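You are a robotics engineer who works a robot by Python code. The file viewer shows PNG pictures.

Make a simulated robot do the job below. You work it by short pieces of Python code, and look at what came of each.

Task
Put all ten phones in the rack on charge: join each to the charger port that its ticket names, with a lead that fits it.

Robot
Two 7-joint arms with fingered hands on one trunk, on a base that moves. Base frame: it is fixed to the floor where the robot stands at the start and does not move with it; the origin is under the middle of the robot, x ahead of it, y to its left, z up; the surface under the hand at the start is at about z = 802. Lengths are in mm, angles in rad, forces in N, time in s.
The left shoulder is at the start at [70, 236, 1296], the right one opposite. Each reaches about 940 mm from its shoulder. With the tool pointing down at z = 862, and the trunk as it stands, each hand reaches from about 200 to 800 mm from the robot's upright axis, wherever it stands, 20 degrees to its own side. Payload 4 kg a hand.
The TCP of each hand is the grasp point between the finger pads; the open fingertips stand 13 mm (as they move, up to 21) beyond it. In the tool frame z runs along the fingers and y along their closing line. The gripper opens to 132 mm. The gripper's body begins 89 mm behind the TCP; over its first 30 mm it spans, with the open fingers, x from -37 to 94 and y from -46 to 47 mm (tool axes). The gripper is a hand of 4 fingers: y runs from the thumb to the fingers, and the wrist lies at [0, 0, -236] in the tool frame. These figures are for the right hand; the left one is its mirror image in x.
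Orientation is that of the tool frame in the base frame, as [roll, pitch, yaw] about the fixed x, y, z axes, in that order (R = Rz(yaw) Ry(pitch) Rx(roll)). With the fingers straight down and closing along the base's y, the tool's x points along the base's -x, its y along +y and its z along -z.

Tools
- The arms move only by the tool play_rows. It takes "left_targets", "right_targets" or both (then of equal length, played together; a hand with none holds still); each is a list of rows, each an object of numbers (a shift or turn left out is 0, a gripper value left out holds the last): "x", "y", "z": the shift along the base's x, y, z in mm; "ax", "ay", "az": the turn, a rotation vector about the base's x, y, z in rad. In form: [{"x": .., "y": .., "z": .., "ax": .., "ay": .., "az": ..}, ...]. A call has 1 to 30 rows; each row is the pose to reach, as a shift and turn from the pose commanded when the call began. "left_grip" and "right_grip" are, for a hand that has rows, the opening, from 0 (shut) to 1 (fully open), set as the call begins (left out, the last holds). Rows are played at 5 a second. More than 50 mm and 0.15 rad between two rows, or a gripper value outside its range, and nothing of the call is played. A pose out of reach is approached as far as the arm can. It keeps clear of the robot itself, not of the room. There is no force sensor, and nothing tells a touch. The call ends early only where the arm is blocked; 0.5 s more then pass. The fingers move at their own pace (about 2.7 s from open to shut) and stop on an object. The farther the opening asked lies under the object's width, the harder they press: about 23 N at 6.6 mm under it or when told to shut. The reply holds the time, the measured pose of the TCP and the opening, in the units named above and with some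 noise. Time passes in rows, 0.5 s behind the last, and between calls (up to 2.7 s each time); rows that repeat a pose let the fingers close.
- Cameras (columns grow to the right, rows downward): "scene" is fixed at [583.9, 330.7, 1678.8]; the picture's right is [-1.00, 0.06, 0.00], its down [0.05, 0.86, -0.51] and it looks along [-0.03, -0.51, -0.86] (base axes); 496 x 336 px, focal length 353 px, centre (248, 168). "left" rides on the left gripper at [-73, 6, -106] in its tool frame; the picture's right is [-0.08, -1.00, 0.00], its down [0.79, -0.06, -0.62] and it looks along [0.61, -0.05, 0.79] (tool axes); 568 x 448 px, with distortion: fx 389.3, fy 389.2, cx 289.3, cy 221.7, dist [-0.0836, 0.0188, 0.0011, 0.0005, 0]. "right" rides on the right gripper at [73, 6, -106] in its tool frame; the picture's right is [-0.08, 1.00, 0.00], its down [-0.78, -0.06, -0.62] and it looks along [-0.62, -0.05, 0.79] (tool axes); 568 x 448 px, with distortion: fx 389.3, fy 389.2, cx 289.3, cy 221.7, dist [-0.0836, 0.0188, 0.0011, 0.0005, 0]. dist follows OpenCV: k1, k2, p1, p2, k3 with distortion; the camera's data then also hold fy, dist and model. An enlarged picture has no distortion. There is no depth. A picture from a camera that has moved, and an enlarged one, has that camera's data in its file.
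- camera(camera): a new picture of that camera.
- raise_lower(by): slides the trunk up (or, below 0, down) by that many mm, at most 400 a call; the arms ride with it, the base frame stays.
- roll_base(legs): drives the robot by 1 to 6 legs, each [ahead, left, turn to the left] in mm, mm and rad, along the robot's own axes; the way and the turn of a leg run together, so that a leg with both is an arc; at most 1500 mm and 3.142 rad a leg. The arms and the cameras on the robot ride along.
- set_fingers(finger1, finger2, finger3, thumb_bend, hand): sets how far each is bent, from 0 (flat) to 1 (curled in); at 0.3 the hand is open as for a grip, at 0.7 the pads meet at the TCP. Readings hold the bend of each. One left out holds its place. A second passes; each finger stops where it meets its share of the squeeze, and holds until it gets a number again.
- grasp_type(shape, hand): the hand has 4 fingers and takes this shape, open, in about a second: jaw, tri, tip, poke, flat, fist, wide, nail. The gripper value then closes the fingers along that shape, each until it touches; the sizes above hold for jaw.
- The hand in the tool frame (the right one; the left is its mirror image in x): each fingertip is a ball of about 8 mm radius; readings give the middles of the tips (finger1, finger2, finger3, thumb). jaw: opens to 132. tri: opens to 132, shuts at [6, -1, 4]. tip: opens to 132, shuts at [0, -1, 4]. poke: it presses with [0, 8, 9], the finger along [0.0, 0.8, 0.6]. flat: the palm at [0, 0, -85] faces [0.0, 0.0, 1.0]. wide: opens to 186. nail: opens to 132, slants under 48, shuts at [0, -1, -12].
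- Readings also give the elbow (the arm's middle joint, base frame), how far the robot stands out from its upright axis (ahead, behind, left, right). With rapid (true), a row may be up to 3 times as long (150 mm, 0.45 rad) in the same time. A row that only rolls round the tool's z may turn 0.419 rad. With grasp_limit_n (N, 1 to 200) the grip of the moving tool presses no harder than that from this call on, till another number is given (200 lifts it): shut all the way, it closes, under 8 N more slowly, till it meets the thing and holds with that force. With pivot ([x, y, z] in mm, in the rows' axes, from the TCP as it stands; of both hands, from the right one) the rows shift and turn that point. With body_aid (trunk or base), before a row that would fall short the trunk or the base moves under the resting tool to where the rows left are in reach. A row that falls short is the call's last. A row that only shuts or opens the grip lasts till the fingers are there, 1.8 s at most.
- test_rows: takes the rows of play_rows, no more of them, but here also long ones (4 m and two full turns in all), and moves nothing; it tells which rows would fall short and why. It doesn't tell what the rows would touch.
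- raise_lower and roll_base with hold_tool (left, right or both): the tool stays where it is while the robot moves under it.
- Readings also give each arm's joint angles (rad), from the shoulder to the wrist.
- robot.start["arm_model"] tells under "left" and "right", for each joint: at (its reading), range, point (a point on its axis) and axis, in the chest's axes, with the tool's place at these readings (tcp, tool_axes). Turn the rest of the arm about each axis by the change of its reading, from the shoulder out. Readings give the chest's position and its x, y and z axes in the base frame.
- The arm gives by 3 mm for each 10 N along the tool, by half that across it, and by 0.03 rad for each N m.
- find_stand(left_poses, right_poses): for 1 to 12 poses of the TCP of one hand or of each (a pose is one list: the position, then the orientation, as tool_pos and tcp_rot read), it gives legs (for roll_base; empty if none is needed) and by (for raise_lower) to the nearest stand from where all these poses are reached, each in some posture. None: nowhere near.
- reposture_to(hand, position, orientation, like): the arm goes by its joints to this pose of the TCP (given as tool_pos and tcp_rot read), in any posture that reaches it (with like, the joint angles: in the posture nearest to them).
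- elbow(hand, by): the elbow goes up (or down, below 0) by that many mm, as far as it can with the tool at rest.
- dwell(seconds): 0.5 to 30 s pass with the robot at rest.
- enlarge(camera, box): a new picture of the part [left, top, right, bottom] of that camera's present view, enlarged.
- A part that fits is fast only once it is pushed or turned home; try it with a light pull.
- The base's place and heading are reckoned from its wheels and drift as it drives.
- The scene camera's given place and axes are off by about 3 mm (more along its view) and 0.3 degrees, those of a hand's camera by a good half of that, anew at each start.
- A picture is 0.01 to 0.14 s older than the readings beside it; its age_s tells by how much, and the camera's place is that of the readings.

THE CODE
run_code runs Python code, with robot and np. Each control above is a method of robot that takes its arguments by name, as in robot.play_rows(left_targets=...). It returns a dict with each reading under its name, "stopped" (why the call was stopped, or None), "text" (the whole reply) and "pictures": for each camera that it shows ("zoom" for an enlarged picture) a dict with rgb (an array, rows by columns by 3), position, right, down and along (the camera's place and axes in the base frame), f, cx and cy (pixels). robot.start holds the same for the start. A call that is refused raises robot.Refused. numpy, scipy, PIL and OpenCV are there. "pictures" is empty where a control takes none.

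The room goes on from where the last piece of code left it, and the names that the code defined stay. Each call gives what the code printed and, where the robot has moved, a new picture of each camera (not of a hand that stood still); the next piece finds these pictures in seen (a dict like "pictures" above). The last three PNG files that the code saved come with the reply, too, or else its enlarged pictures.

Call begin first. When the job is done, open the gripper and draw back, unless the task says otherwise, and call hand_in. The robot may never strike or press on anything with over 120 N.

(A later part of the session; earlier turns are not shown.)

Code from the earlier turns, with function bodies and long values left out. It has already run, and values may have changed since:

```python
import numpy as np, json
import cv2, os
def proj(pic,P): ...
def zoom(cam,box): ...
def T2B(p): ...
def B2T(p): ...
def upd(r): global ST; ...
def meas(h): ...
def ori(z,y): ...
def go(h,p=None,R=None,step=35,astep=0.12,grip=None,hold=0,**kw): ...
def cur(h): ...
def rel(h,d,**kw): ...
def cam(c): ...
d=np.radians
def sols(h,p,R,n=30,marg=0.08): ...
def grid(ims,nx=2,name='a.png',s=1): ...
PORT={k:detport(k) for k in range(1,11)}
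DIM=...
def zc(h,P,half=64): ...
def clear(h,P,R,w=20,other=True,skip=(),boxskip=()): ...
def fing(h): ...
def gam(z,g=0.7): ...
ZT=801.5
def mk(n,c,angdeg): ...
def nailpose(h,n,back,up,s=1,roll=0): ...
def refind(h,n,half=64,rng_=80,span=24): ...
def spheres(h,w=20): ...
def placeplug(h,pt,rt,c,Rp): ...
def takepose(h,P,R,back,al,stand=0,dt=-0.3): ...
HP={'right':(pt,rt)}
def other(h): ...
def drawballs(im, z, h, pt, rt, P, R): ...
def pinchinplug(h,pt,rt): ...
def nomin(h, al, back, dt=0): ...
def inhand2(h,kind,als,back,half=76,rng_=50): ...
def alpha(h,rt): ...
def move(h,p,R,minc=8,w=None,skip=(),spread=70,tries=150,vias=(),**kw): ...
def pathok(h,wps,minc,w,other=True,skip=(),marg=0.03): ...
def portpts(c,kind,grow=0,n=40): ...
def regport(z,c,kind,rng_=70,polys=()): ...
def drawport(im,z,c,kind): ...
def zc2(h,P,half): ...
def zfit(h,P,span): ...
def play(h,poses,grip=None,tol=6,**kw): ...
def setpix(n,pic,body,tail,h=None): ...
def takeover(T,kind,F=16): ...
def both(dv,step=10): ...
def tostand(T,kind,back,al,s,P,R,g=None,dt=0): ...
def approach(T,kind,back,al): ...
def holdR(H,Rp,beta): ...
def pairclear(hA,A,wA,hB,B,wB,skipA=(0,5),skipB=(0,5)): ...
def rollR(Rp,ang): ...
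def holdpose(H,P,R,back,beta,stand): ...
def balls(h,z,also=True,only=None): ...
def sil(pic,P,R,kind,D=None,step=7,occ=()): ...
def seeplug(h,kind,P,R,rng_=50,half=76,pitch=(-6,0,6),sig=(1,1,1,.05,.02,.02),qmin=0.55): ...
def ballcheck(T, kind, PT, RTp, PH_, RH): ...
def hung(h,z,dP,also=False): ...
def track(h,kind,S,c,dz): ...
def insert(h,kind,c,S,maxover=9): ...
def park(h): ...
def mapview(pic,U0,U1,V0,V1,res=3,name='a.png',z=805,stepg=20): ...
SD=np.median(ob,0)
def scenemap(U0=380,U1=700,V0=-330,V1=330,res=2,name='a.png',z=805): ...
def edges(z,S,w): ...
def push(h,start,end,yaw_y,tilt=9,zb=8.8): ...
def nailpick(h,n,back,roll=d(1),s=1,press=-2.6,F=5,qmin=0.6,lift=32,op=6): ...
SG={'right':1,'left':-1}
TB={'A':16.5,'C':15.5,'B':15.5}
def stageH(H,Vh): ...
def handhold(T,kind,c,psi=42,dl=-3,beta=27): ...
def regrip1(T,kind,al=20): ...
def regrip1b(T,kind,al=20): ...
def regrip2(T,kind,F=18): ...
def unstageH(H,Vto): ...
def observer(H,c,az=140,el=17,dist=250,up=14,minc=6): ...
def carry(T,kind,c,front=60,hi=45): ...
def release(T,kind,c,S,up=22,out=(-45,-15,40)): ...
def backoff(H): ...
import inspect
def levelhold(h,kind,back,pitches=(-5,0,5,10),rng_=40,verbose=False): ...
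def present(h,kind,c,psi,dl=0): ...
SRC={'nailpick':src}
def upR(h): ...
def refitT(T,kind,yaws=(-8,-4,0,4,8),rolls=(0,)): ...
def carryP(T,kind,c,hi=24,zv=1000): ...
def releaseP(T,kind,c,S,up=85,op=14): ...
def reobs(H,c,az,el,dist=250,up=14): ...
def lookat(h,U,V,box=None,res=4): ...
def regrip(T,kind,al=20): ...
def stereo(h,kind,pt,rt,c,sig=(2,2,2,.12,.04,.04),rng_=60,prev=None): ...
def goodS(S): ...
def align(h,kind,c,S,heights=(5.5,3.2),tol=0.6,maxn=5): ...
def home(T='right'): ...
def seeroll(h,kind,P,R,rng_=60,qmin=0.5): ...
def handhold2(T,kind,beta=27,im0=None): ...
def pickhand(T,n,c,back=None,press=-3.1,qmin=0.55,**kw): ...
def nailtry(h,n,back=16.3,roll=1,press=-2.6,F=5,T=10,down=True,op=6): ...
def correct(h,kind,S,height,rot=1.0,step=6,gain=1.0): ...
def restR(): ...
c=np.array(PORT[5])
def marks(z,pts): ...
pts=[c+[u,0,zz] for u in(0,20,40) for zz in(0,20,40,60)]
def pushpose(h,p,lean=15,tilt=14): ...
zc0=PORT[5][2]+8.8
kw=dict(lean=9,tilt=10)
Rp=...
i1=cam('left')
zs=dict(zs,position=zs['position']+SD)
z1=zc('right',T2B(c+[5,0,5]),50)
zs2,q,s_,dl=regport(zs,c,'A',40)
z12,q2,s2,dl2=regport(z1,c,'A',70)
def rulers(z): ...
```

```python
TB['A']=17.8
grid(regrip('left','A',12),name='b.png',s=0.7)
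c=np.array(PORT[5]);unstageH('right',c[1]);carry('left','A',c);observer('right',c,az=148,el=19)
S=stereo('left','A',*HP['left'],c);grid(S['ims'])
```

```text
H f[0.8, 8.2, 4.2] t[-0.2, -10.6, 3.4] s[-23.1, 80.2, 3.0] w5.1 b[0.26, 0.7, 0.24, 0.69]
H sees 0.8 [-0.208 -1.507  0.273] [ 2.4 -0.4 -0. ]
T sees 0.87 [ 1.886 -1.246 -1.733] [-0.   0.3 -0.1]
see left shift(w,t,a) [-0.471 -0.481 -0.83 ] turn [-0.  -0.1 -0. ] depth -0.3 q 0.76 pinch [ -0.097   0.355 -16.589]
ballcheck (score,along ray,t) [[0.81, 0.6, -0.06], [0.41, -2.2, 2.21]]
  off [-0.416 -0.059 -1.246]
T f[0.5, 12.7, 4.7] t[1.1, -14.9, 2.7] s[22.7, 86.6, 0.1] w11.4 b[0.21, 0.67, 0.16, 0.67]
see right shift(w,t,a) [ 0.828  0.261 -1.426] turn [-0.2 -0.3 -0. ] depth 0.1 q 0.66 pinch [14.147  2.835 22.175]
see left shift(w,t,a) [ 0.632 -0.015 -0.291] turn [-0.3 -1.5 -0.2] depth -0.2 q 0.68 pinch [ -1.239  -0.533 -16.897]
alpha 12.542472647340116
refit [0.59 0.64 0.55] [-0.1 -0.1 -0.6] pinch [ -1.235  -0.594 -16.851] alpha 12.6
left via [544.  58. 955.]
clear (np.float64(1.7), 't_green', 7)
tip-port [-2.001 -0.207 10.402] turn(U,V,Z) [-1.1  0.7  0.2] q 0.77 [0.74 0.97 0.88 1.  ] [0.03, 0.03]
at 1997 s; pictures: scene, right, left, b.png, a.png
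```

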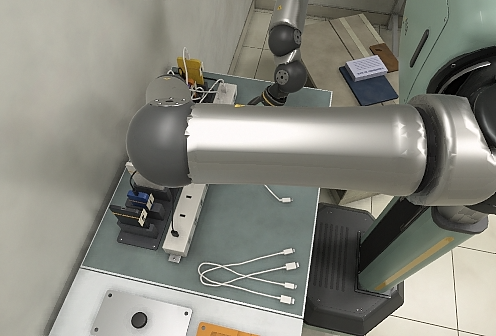

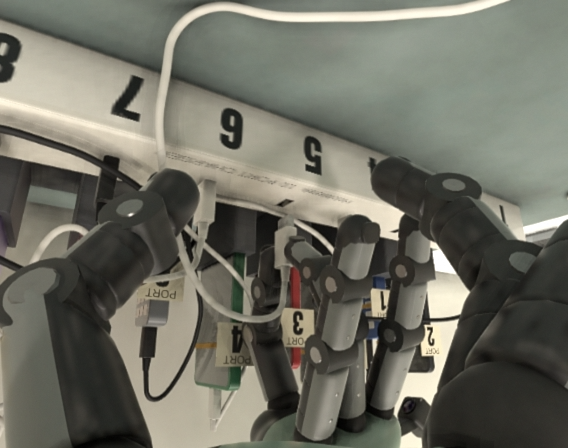

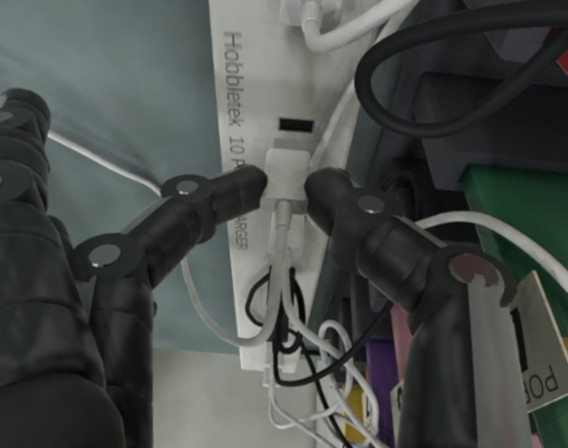

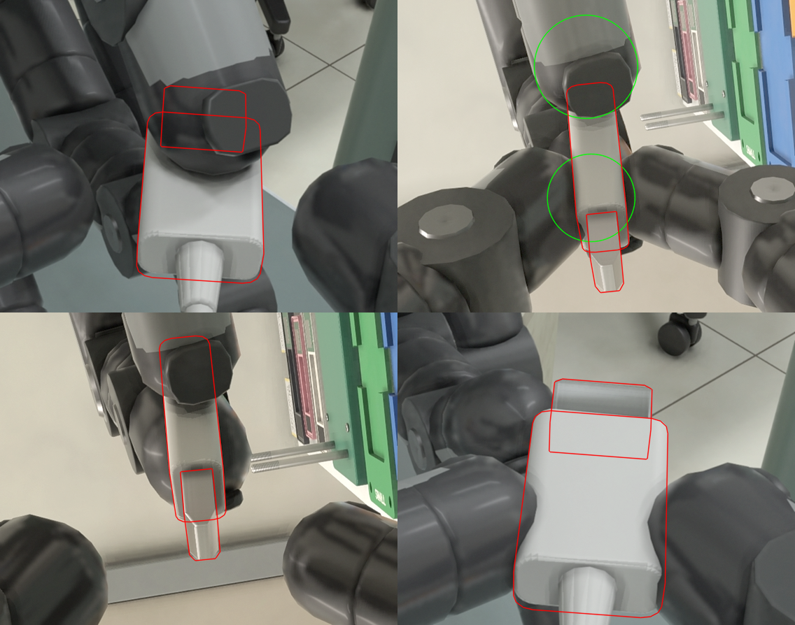

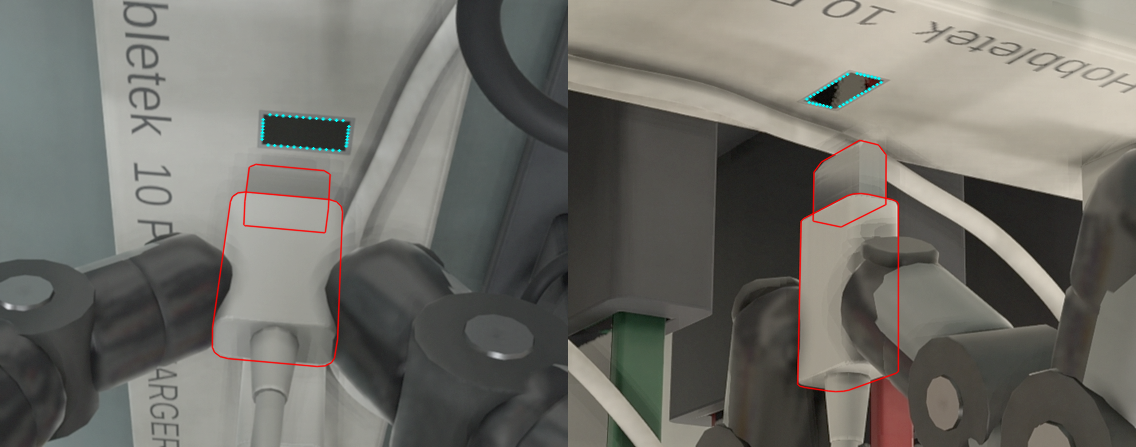

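```python
TB['A']=16.5
S=align('left','A',c,S);ims=insert('left','A',c,S);grid(S['ims']+[ims[0],ims[-1]])
```

```text
tip-port [-0.455  0.421  4.662] turn(U,V,Z) [0.1 0.1 0.4] q 0.78 [0.81 0.66 0.9  0.89] [0.08, 0.08]
tip-port [ 0.693 -0.254  3.451] turn(U,V,Z) [-0.   0.   0.3] q 0.81 [0.88 0.66 0.84 0.82] [0.01, 0.01]
tip-port [-0.517 -0.408  3.009] turn(U,V,Z) [-0.3  1.2 -0.8] q 0.61 [0.89 0.47 0.85 0.68] [0.27, 0.27]
gap [ 0.038 -0.109  8.104] tilt [-0.3  0.7] q 0.75 give [-2.406  0.432 -0.274] 11.6
gap [ 0.111 -0.364  7.179] tilt [-0.4  1.9] q 0.71 give [-2.088 -0.725  2.626] 11.7
gap [ 0.126 -0.435  6.274] tilt [-0.3  2. ] q 0.67 give [-1.244 -1.959  4.226] 11.9
gap [ 0.113 -0.396  5.489] tilt [-0.3  1.1] q 0.59 give [-0.519 -1.274  4.726] 12.3
gap [ 0.081 -0.271  4.827] tilt [-0.1  0.5] q 0.62 give [-0.861 -1.407  5.826] 12.3
gap [ 0.055 -0.198  1.23 ] tilt [0.  0.5] q 0.66 give [-0.947 -1.846  4.626] 12.5
gap [ 0.081 -0.272  0.384] tilt [-0.3  1.8] q 0.61 give [-1.948 -1.603  5.226] 12.8
gap [ 0.067 -0.253  0.039] tilt [-0.2  1.5] q 0.56 give [-2.676 -1.99   6.626] 13.7
cmd gap -9.2 lat [0.    1.518]
at 2006 s; pictures: scene, left, a.png
```

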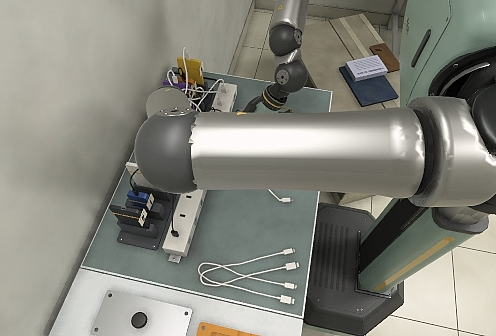

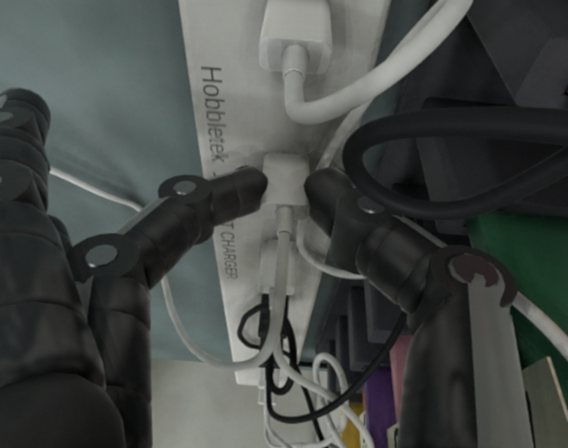

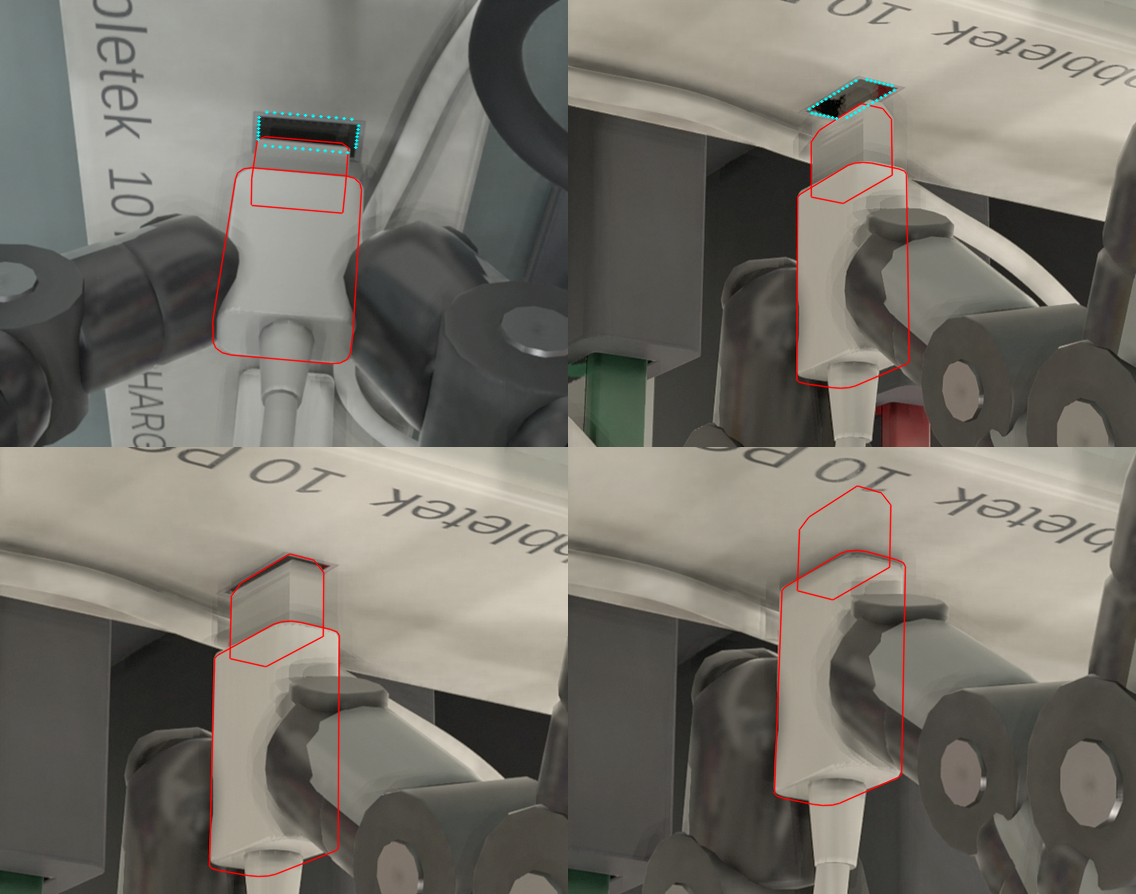

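```python
ims=release('left','A',c,S,out=(-50,-8,40));rel('right',[-30,-20,40],step=15);backoff('right');grid(ims,name='b.png')
restR();park('left')
_=scenemap(380,800,-130,330,res=2.4)
```

```text
at 2024 s; pictures: scene, right, left, b.png, a.png
```

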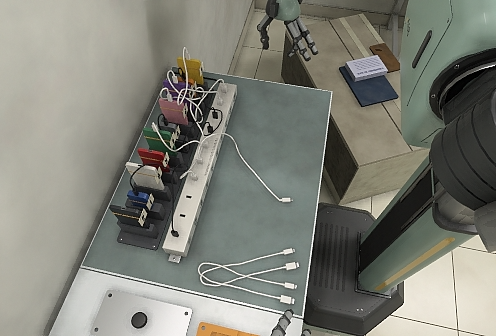

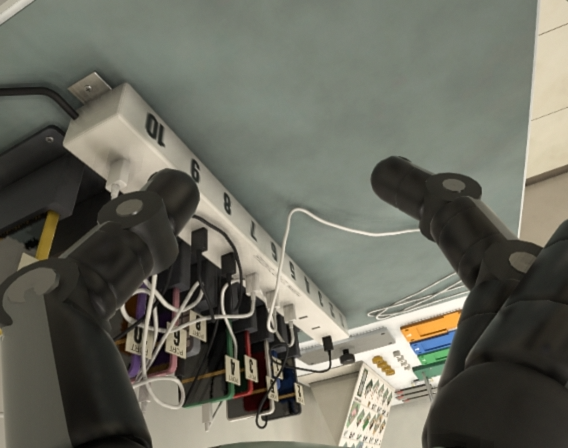

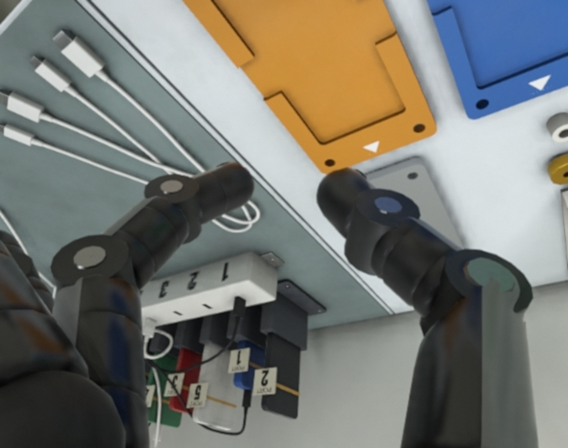

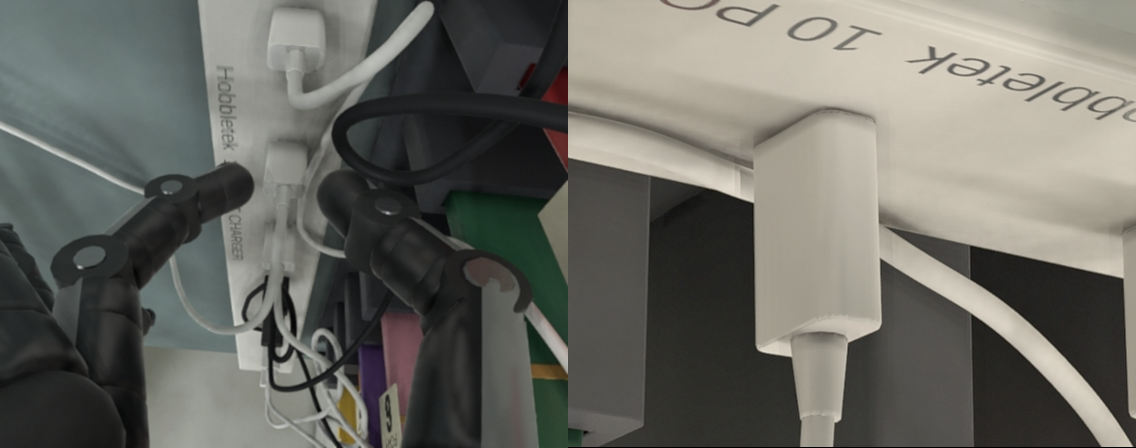

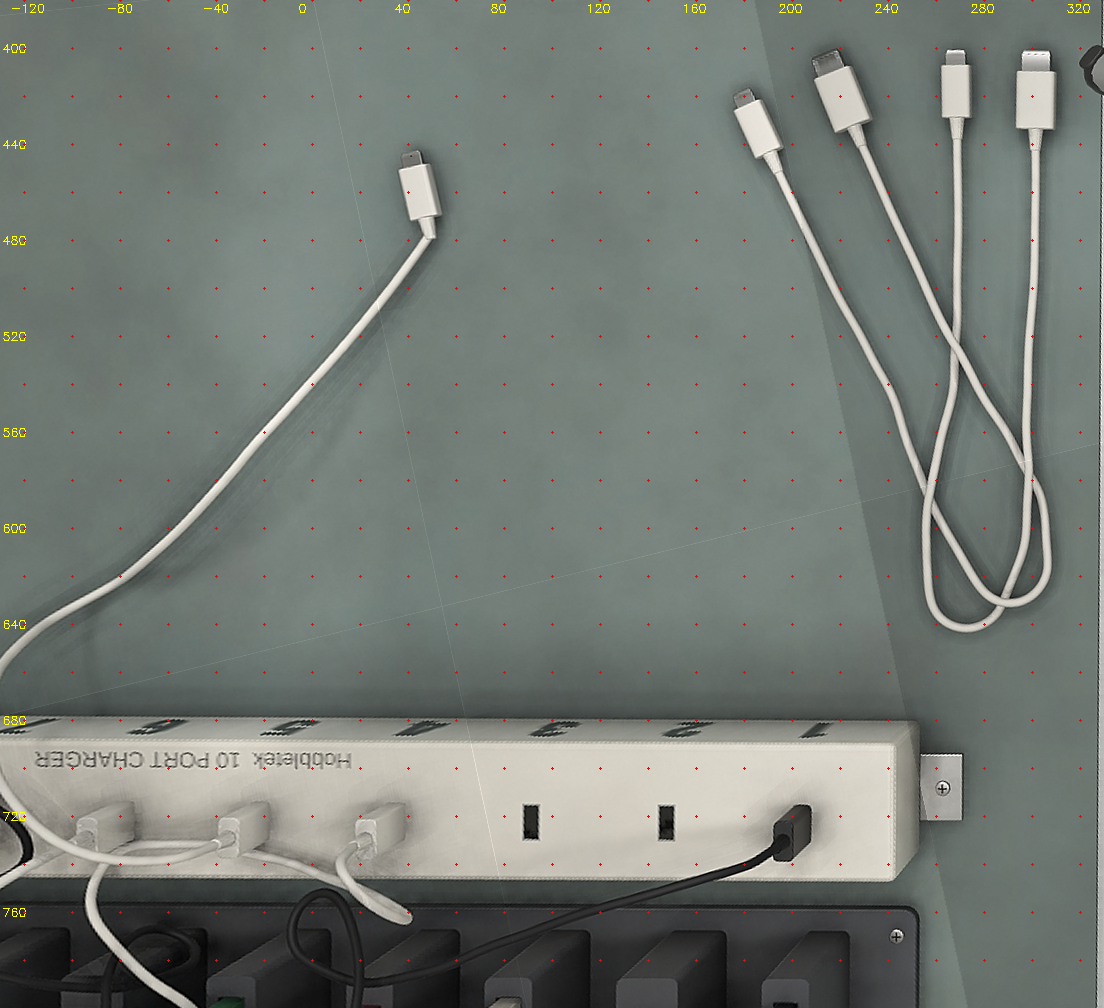

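```python
KC=np.array([590.,270.])
def arc(r,a):return KC+r*np.array([np.cos(d(a)),np.sin(d(a))])
def pusharc(h,r,a0,a1,dr=0):
    n=max(1,int(abs(a1-a0)/7));ends=[arc(r+dr*(i+1)/n,a0+(a1-a0)*(i+1)/n) for i in range(n)]
    push(h,arc(r,a0),ends,[0,SG[h]])
pusharc('right',174,202.7,240,dr=-4)
pusharc('right',171,190.3,223,dr=-3)
pusharc('right',168,175.3,207,dr=-2)
restR();_=scenemap(380,700,-30,330,res=3)
```

```text
Traceback (most recent call last):
  File "code211", line 6, in <module>
    pusharc('right',174,202.7,240,dr=-4)
    ~~~~~~~^^^^^^^^^^^^^^^^^^^^^^^^^^^^^
  File "code211", line 5, in pusharc
    push(h,arc(r,a0),ends,[0,SG[h]])
    ~~~~^^^^^^^^^^^^^^^^^^^^^^^^^^^^
  File "code93", line 5, in push
    move(h,np.r_[start,ZT+40]-off,Rp,grip=1,hold=1,w=132,minc=5)
    ~~~~^^^^^^^^^^^^^^^^^^^^^^^^^^^^^^^^^^^^^^^^^^^^^^^^^^^^^^^^
  File "code51", line 30, in move
    raise RuntimeError(f'no path {why}')
RuntimeError: no path ('ik', 20, array([ 1.158, -0.371, -1.933,  1.465, -1.436, -0.308,  1.901]))
at 2024 s; pictures: none, as the robot has not moved
```

```python
def pusharc(h,r,a0,a1,dr=0,yaw=(-1,-0.15),tilt=7):
    n=max(1,int(abs(a1-a0)/7));ends=[arc(r+dr*(i+1)/n,a0+(a1-a0)*(i+1)/n) for i in range(n)]
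    push(h,arc(r,a0),ends,yaw,tilt=tilt)
move('left',[560,282,1010],ori([0,-0.3,-1],[-1,-0.4,0]))
pusharc('left',173,202.7,240,dr=-4)
pusharc('left',170,190.3,223,dr=-3)
pusharc('left',167,175.3,207,dr=-2)
park('left');_=scenemap(380,700,-30,330,res=3)
```

```text
push err [-1.267 -1.152  1.558] [-1.149 -1.45   0.058]
push err [-2.839 -0.231  0.058] [-2.286 -0.097  0.658]
push err [-1.141 -0.364  0.658] [-1.069 -0.998  0.858]
at 2062 s; pictures: scene, left, a.png
```

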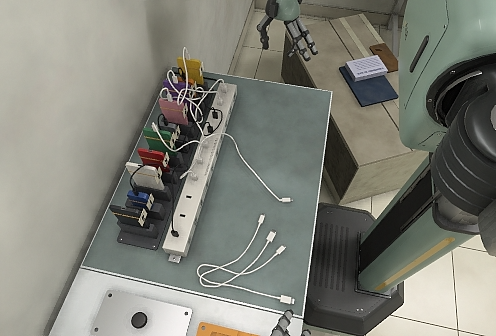

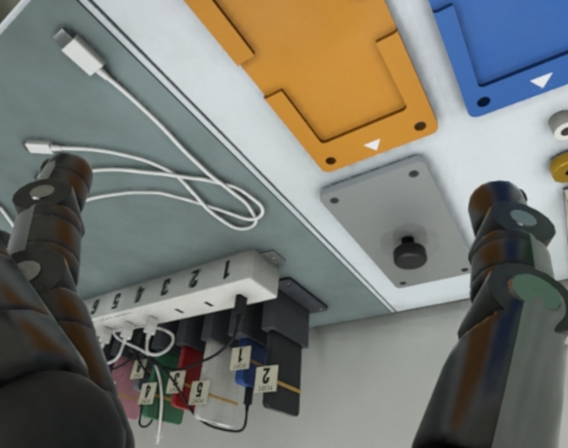

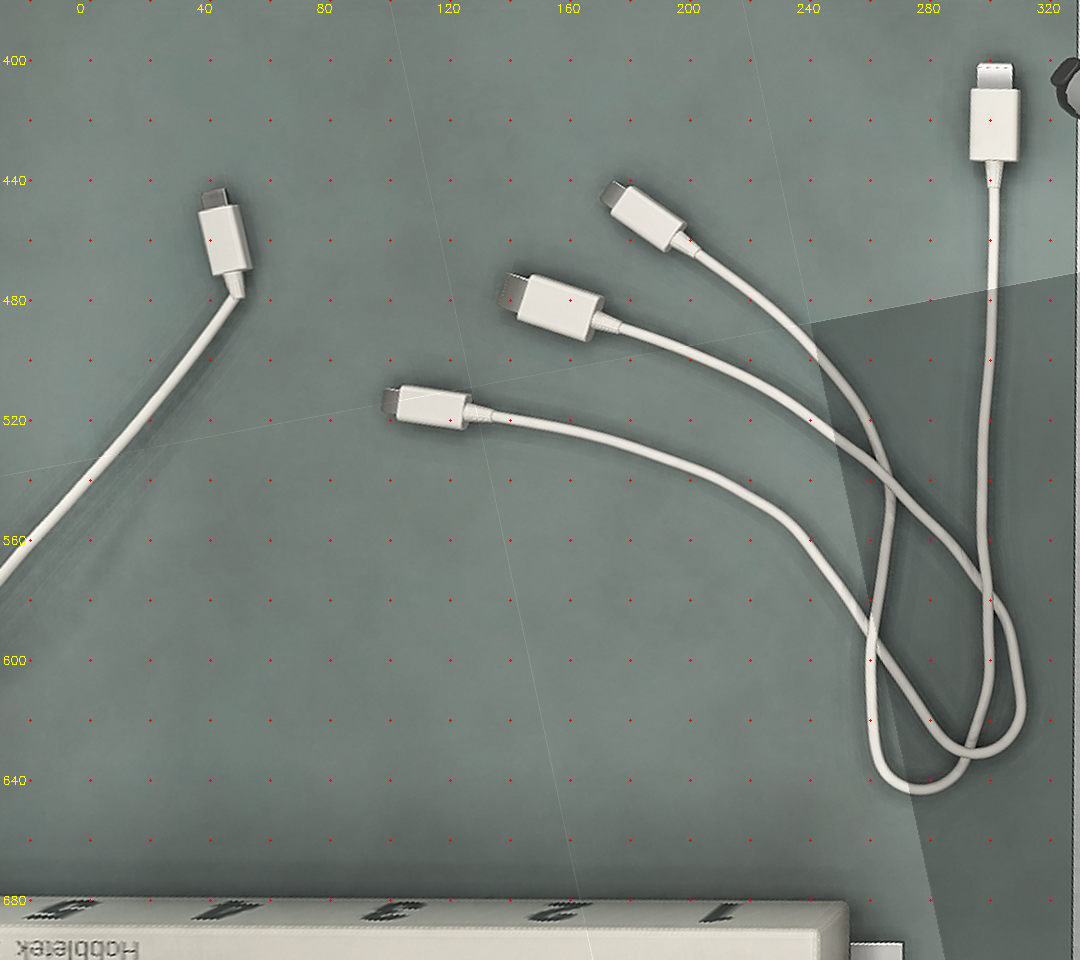

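```python
mk('9A',(483,156),255);mk('tA',(425,254),195)
for h in('left','right'):
    for s in(1,-1):
        o=[]
        for n in('9A','tA'):
            p,Rt=nailpose(h,n,12,0,s,d(1));ss=sols(h,p,Rt,n=14)
            o.append([np.round(x[1] if isinstance(x,tuple) else x,2).tolist() for x in ss[:1]])
        print(h,s,o)
```

```text
[ 0.737  0.762 -1.495  2.027 -1.315 -0.765  2.444] m 0.15 elb [ 436.  437. 1164.]
    [ 1.218  0.652 -2.123  2.062 -0.972 -0.607  2.611] m 0.39 elb [ 520.  410. 1248.]
    [-0.627 -0.057  0.054  2.207  0.372 -1.577 -1.759] m 0.31 elb [  74.  202. 1065.]
    [-0.607 -0.213  0.268  2.21  -0.223 -1.574 -1.427] m 0.19 elb [  82.  155. 1067.]
    [-0.536 -0.321  0.444  2.196 -0.67  -1.589 -1.182] m 0.08 elb [ 106.  123. 1063.]
    [-0.482  0.284 -0.332  2.146  1.381 -1.669 -2.263] m 0.09 elb [ 122.  307. 1053.]
    [-0.139  0.915 -0.531  2.146 -1.381 -0.896  0.878] m 0.09 elb [ 247.  486. 1139.]
    [ 0.29   1.106 -1.119  2.169 -1.119 -0.792  0.991] m 0.34 elb [ 316.  518. 1195.]
    [ 1.293  0.981 -2.369  2.196 -0.685 -0.662  1.215] m 0.20 elb [ 448.  497. 1285.]
left 1 [[[1.22, 0.65, -2.12, 2.06, -0.97, -0.61, 2.61]], [[1.29, 0.98, -2.37, 2.2, -0.69, -0.66, 1.21]]]
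    [-0.32   0.279 -0.513  2.07   0.659 -1.7    2.796] m 0.21 elb [ 171.  301. 1035.]
    [-0.205  0.373 -0.701  2.039  1.057 -1.744  2.593] m 0.26 elb [ 208.  328. 1036.]
    [ 1.285  0.603 -2.202  2.05  -0.939 -0.538 -0.49 ] m 0.36 elb [ 534.  397. 1262.]
    [-0.565  0.204 -0.221  2.181  0.946 -1.613  1.182] m 0.33 elb [  95.  284. 1060.]
    [-0.487 -0.321  0.503  2.178 -0.98  -1.616  2.222] m 0.08 elb [ 119.  124. 1056.]
    [-0.468  0.355 -0.403  2.148  1.357 -1.669  0.995] m 0.11 elb [ 129.  329. 1057.]
    [ 1.195  0.995 -2.227  2.189 -0.812 -0.69  -1.89 ] m 0.32 elb [ 439.  498. 1270.]
left -1 [[[1.29, 0.6, -2.2, 2.05, -0.94, -0.54, -0.49]], [[1.2, 1.0, -2.23, 2.19, -0.81, -0.69, -1.89]]]
    [ 0.103 -0.247 -0.871  1.392 -0.624 -1.674 -1.363] m 0.15 elb [ 306. -143. 1038.]
    [ 0.134 -0.218 -1.147  1.403  0.544 -1.673 -2.263] m 0.18 elb [ 309. -148. 1037.]
    [ 0.187 -0.321 -1.247  1.24   1.256 -1.673 -2.87 ] m 0.08 elb [ 322. -113. 1052.]
    [ 1.05  -0.321 -1.893  1.238 -1.261 -0.399  0.266] m 0.08 elb [ 525. -113. 1198.]
right 1 [[[1.05, -0.32, -1.89, 1.24, -1.26, -0.4, 0.27]], []]
    [ 0.13  -0.187 -1.112  1.441  0.208 -1.663  1.176] m 0.21 elb [ 309. -159. 1034.]
    [ 0.197 -0.321 -1.284  1.233  1.306 -1.659  0.256] m 0.08 elb [ 324. -113. 1053.]
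    [ 1.    -0.316 -1.839  1.23  -1.313 -0.497 -2.893] m 0.09 elb [ 517. -114. 1185.]
right -1 [[[0.2, -0.32, -1.28, 1.23, 1.31, -1.66, 0.26]], []]
at 2062 s; pictures: none, as the robot has not moved
```

```python
def setdown(h,n,c,ang,back,lift=75,via=None):
    kind=n[-1];w=DIM[kind]['w'];u=cur(h);u[2]=ZT+lift;go(h,u,step=10)
    mk(n,c,ang);p,Rt=nailpose(h,n,back,lift,1,d(1))
    move(h,p,Rt,step=12,astep=0.08,w=20,minc=5,vias=via or ());print(fing(h))
    p,Rt=nailpose(h,n,back,0.5,1,d(1));go(h,p,Rt,step=8,hold=2)
    go(h,grip=(w+7)/132,hold=5);rel(h,[0,0,40],step=8,hold=1);return cam(h)
move('left',[560,282,1010],ori([0,-0.3,-1],[-1,-0.4,0]))
upd(robot.grasp_type(shape='nail',hand='left'))
mk('9A',(483,156),255);p,Rt=nailpose('left','9A',17,80,1,d(1))
move('left',[520,260,930],ori([0,0,-1],[0,-1,0]),grip=22/132,w=132);move('left',p,Rt,w=30)
a=nailpick('left','9A',17)
i=setdown('left','9A',(424,254),197,17);grid(a+[i])
```

```text
9A c=[485.633 157.019 805.432] ang=251.8 q 0.82
9A c=[485.109 157.357 805.536] ang=251.4 q 0.80
press [-1.431 -2.063  2.888]
f[-0.6, 12.6, -11.5] t[-0.2, -16.6, -12.6] s[23.2, 92.6, -3.4] w10.7 b[0.1, 0.73, 0.13, 0.55]
f[-0.6, 12.6, -11.5] t[0.2, -15.0, -13.2] s[22.9, 91.1, -3.7] w9.6 b[0.08, 0.72, 0.14, 0.56]
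level [-16.977  -0.764  -3.378] a [-1.    -0.    -0.002] w [-0.    1.    0.02] q [0.53 0.56 0.54]
[array([ 13.2  ,   8.412, -16.363]), array([-14.428,   9.573, -17.157])]
f[-0.6, 12.6, -11.5] t[0.2, -15.0, -13.2] s[22.9, 91.1, -3.7] w9.5 b[0.08, 0.72, 0.14, 0.56]
at 2091 s; pictures: scene, left, a.png
```

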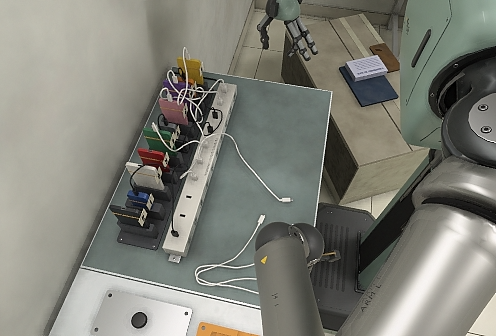

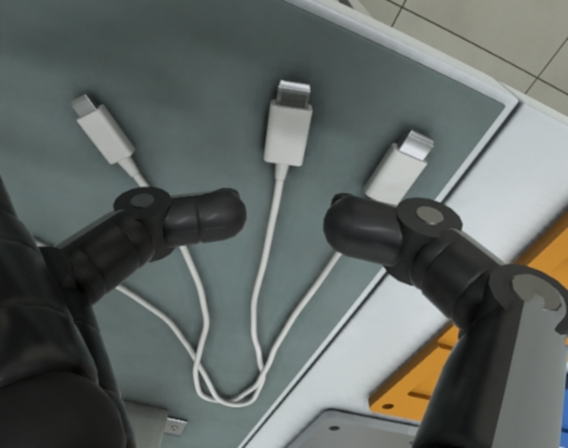

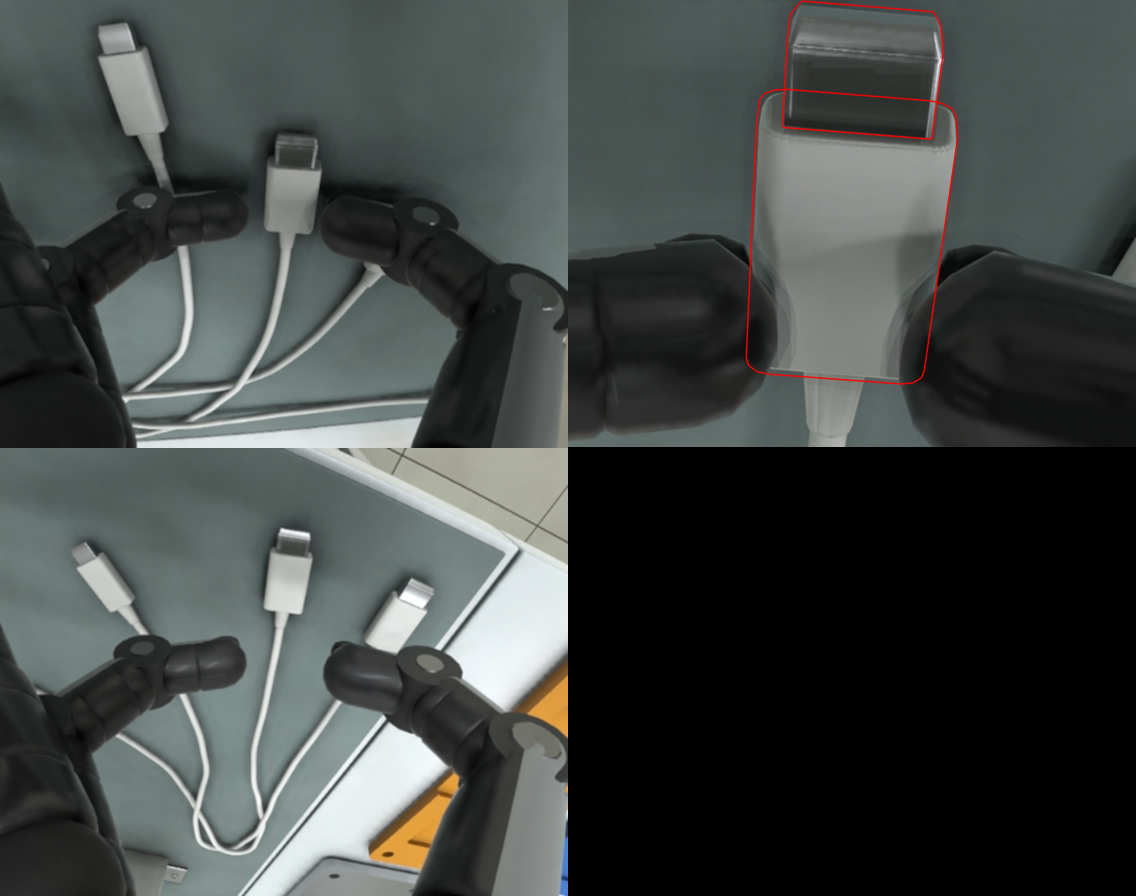

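```python
rel('left',[0,0,50],step=25);park('left');_=scenemap(380,700,-30,330,res=3)
```

```text
at 2097 s; pictures: scene, left, a.png
```

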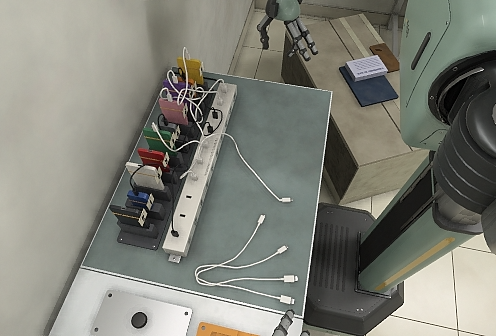

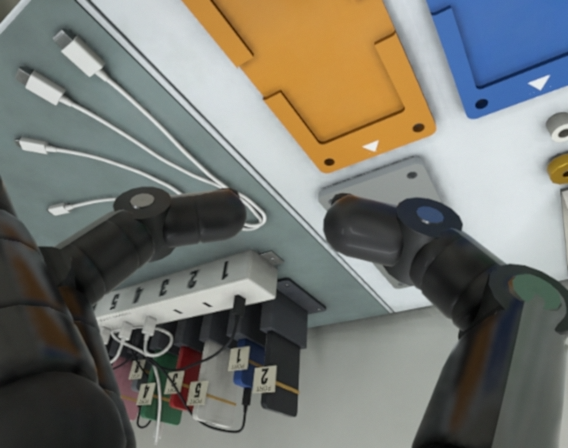

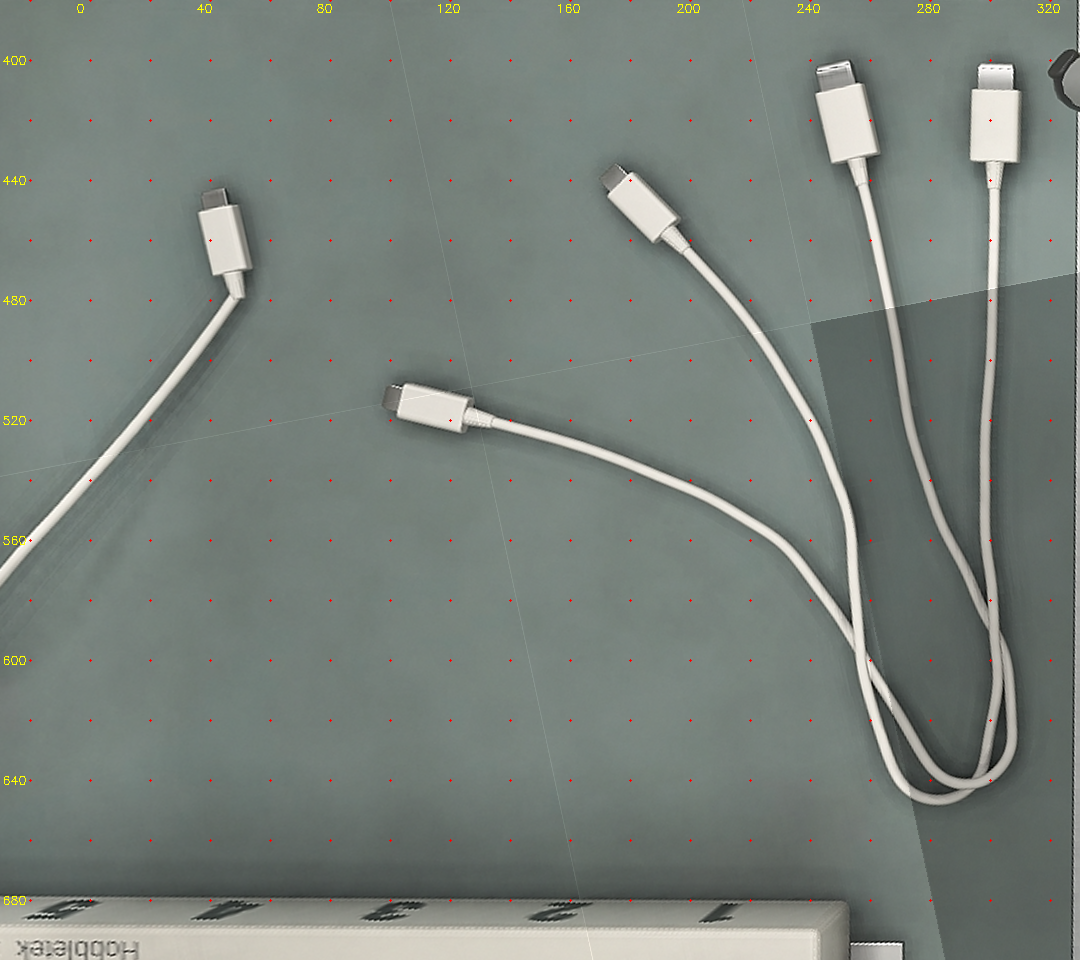

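```python
KC=np.array([600.,270.])
move('left',[560,282,1010],ori([0,-0.3,-1],[-1,-0.4,0]))
upd(robot.grasp_type(shape='tip',hand='left'))
pusharc('left',172,235.5,251,dr=-2)
pusharc('left',169,203,228,dr=-3)
rel('left',[0,30,50],step=25)
upd(robot.grasp_type(shape='nail',hand='left'))
move('left',[480,280,900],ori([0,0,-1],[0,-1,0]),grip=22/132,w=132)
mk('10A',(422,302),180)
a=nailpick('left','10A',17)
i=setdown('left','10A',(440,204),212,17,lift=80);grid(a+[i],name='b.png')
rel('left',[0,0,50],step=25);park('left');_=scenemap(380,700,-30,330,res=3)
```

```text
!! left stopped None err 11.8 0.01 ["left joints allow a turn about the tool's z of: [2.967, -3.316]"]
push err [-0.519 -1.504  0.458] [-11.793   0.557   0.258]
push err [-2.605 -0.147  1.058] [-2.272 -0.486  1.958]
10A c=[424.355 303.959 805.699] ang=178.3 q 0.83
10A c=[424.627 303.648 805.892] ang=178.1 q 0.82
press [-2.042 -1.884  2.088]
!! left stopped None err 6.6 0.019 ["left joints allow a turn about the tool's z of: [3.665, -2.269]"]
f[0.0, 13.8, -11.1] t[0.2, -14.8, -13.2] s[22.4, 93.1, -4.5] w13.2 b[0.1, 0.72, 0.11, 0.56]
f[0.3, 13.4, -10.9] t[0.7, -15.1, -12.5] s[22.7, 81.7, 2.2] w10.6 b[0.15, 0.72, 0.22, 0.57]
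level [-17.291  -0.418  -2.884] a [-0.999 -0.005  0.053] w [-0.006  1.    -0.024] q [0.51 0.46 0.57]
[array([ 13.899,   6.743, -18.056]), array([-14.557,   9.007, -18.403])]
f[0.3, 13.4, -10.9] t[0.7, -15.1, -12.5] s[22.7, 81.7, 2.2] w10.5 b[0.15, 0.72, 0.22, 0.57]
!! left stopped None err 6.1 0.032 ["left joints allow a turn about the tool's z of: [4.712, -1.396]"]
at 2147 s; pictures: scene, b.png, a.png
```

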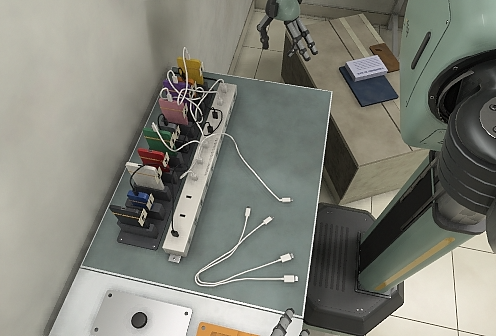

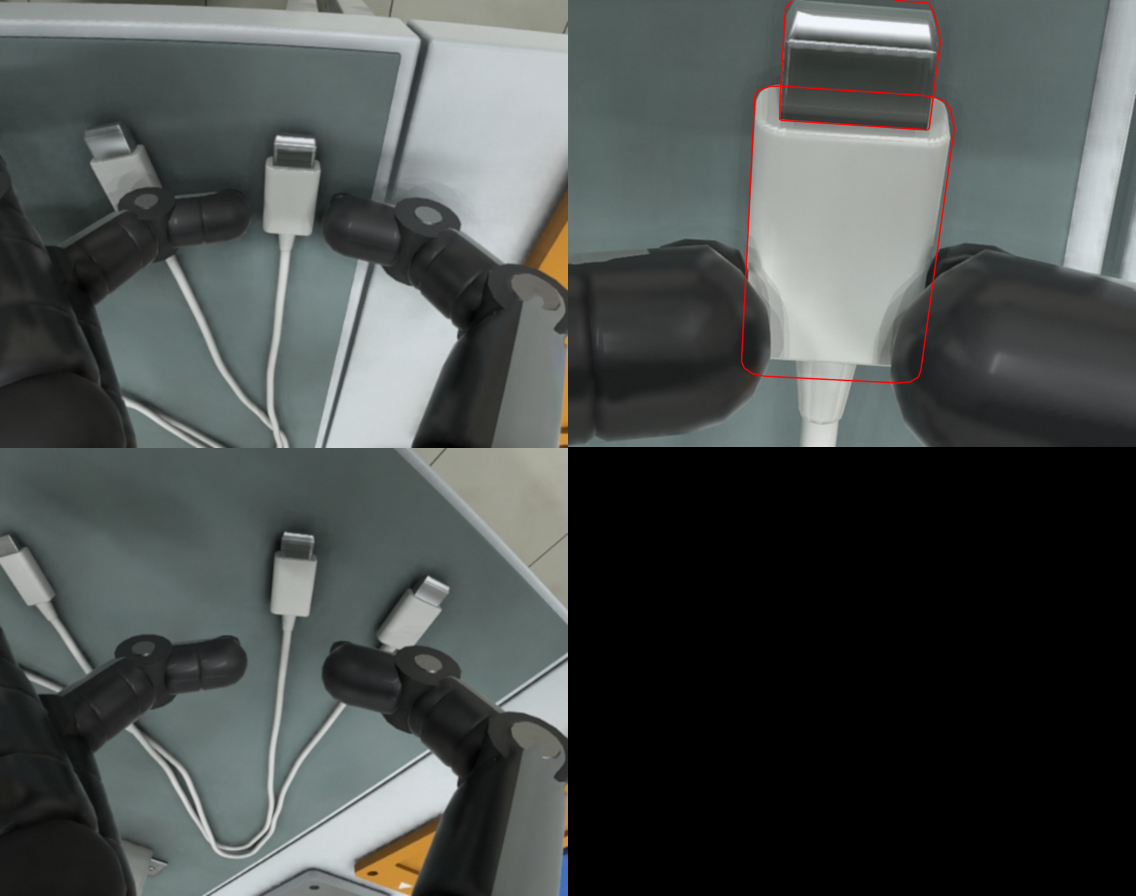

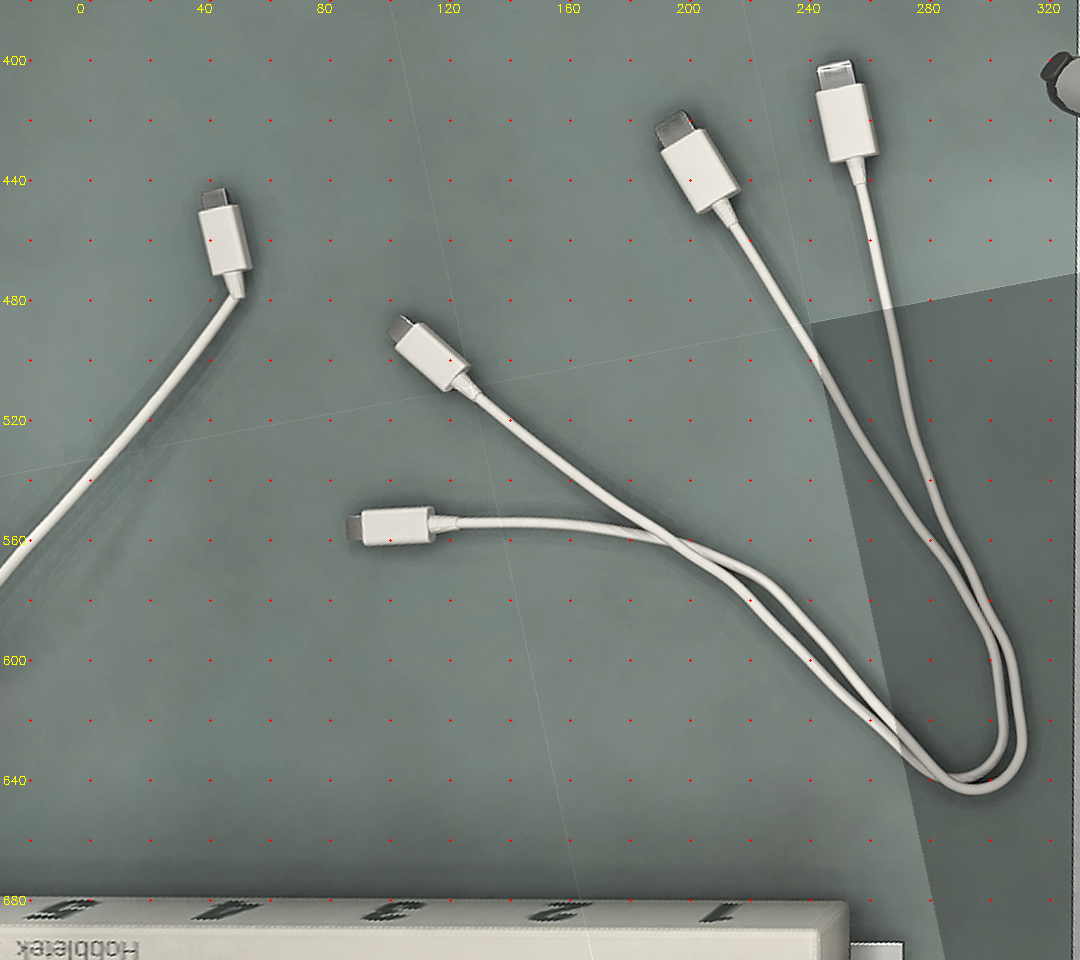

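```python
SRC['push']=inspect.getsource(push).replace("    move(h,np.r_[start,ZT+40]-off","    for e in np.vstack([[start],np.atleast_2d(end)]):\n        cl=clear(h,T2B(np.r_[e,ZT+zb]-off),Rp,132,True,(),('table',))\n        if cl[0]<4:raise RuntimeError(f'push clearance {cl}')\n    move(h,np.r_[start,ZT+40]-off");exec(SRC['push'])
move('left',[560,282,1010],ori([0,-0.3,-1],[-1,-0.4,0]))
move('left',[480,260,900],ori([0,0,-1],[0,-1,0]),grip=22/132,w=30)
mk('9A',(421,252),191)
a=nailpick('left','9A',16)
i=setdown('left','9A',(468,162),226,16,lift=85);grid(a+[i],name='b.png')
rel('left',[0,0,50],step=25);park('left');_=scenemap(380,700,-30,330,res=3)
```

```text
9A c=[422.591 253.574 805.307] ang=191.6 q 0.82
9A c=[422.221 252.954 805.262] ang=191.7 q 0.80
press [-2.002 -2.072  2.788]
f[0.2, 13.2, -10.3] t[-0.4, -15.5, -12.1] s[22.1, 95.1, -4.6] w11.6 b[0.11, 0.72, 0.09, 0.55]
f[0.2, 13.2, -10.3] t[-0.4, -15.5, -12.1] s[24.3, 91.6, -3.0] w11.6 b[0.22, 0.72, 0.12, 0.55]
level [-14.948  -0.8    -7.142] a [-0.999 -0.006 -0.047] w [-0.005  1.    -0.026] q [0.76 0.65 0.54]
[array([ 14.  ,   3.51, -15.07]), array([-14.639,   6.025, -14.202])]
f[0.2, 13.2, -10.3] t[-0.4, -15.5, -12.1] s[24.3, 91.6, -3.0] w11.6 b[0.22, 0.72, 0.12, 0.55]
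!! left stopped None err 6.0 0.029 ["left joints allow a turn about the tool's z of: [5.236, -1.047]"]
at 2179 s; pictures: scene, b.png, a.png
```

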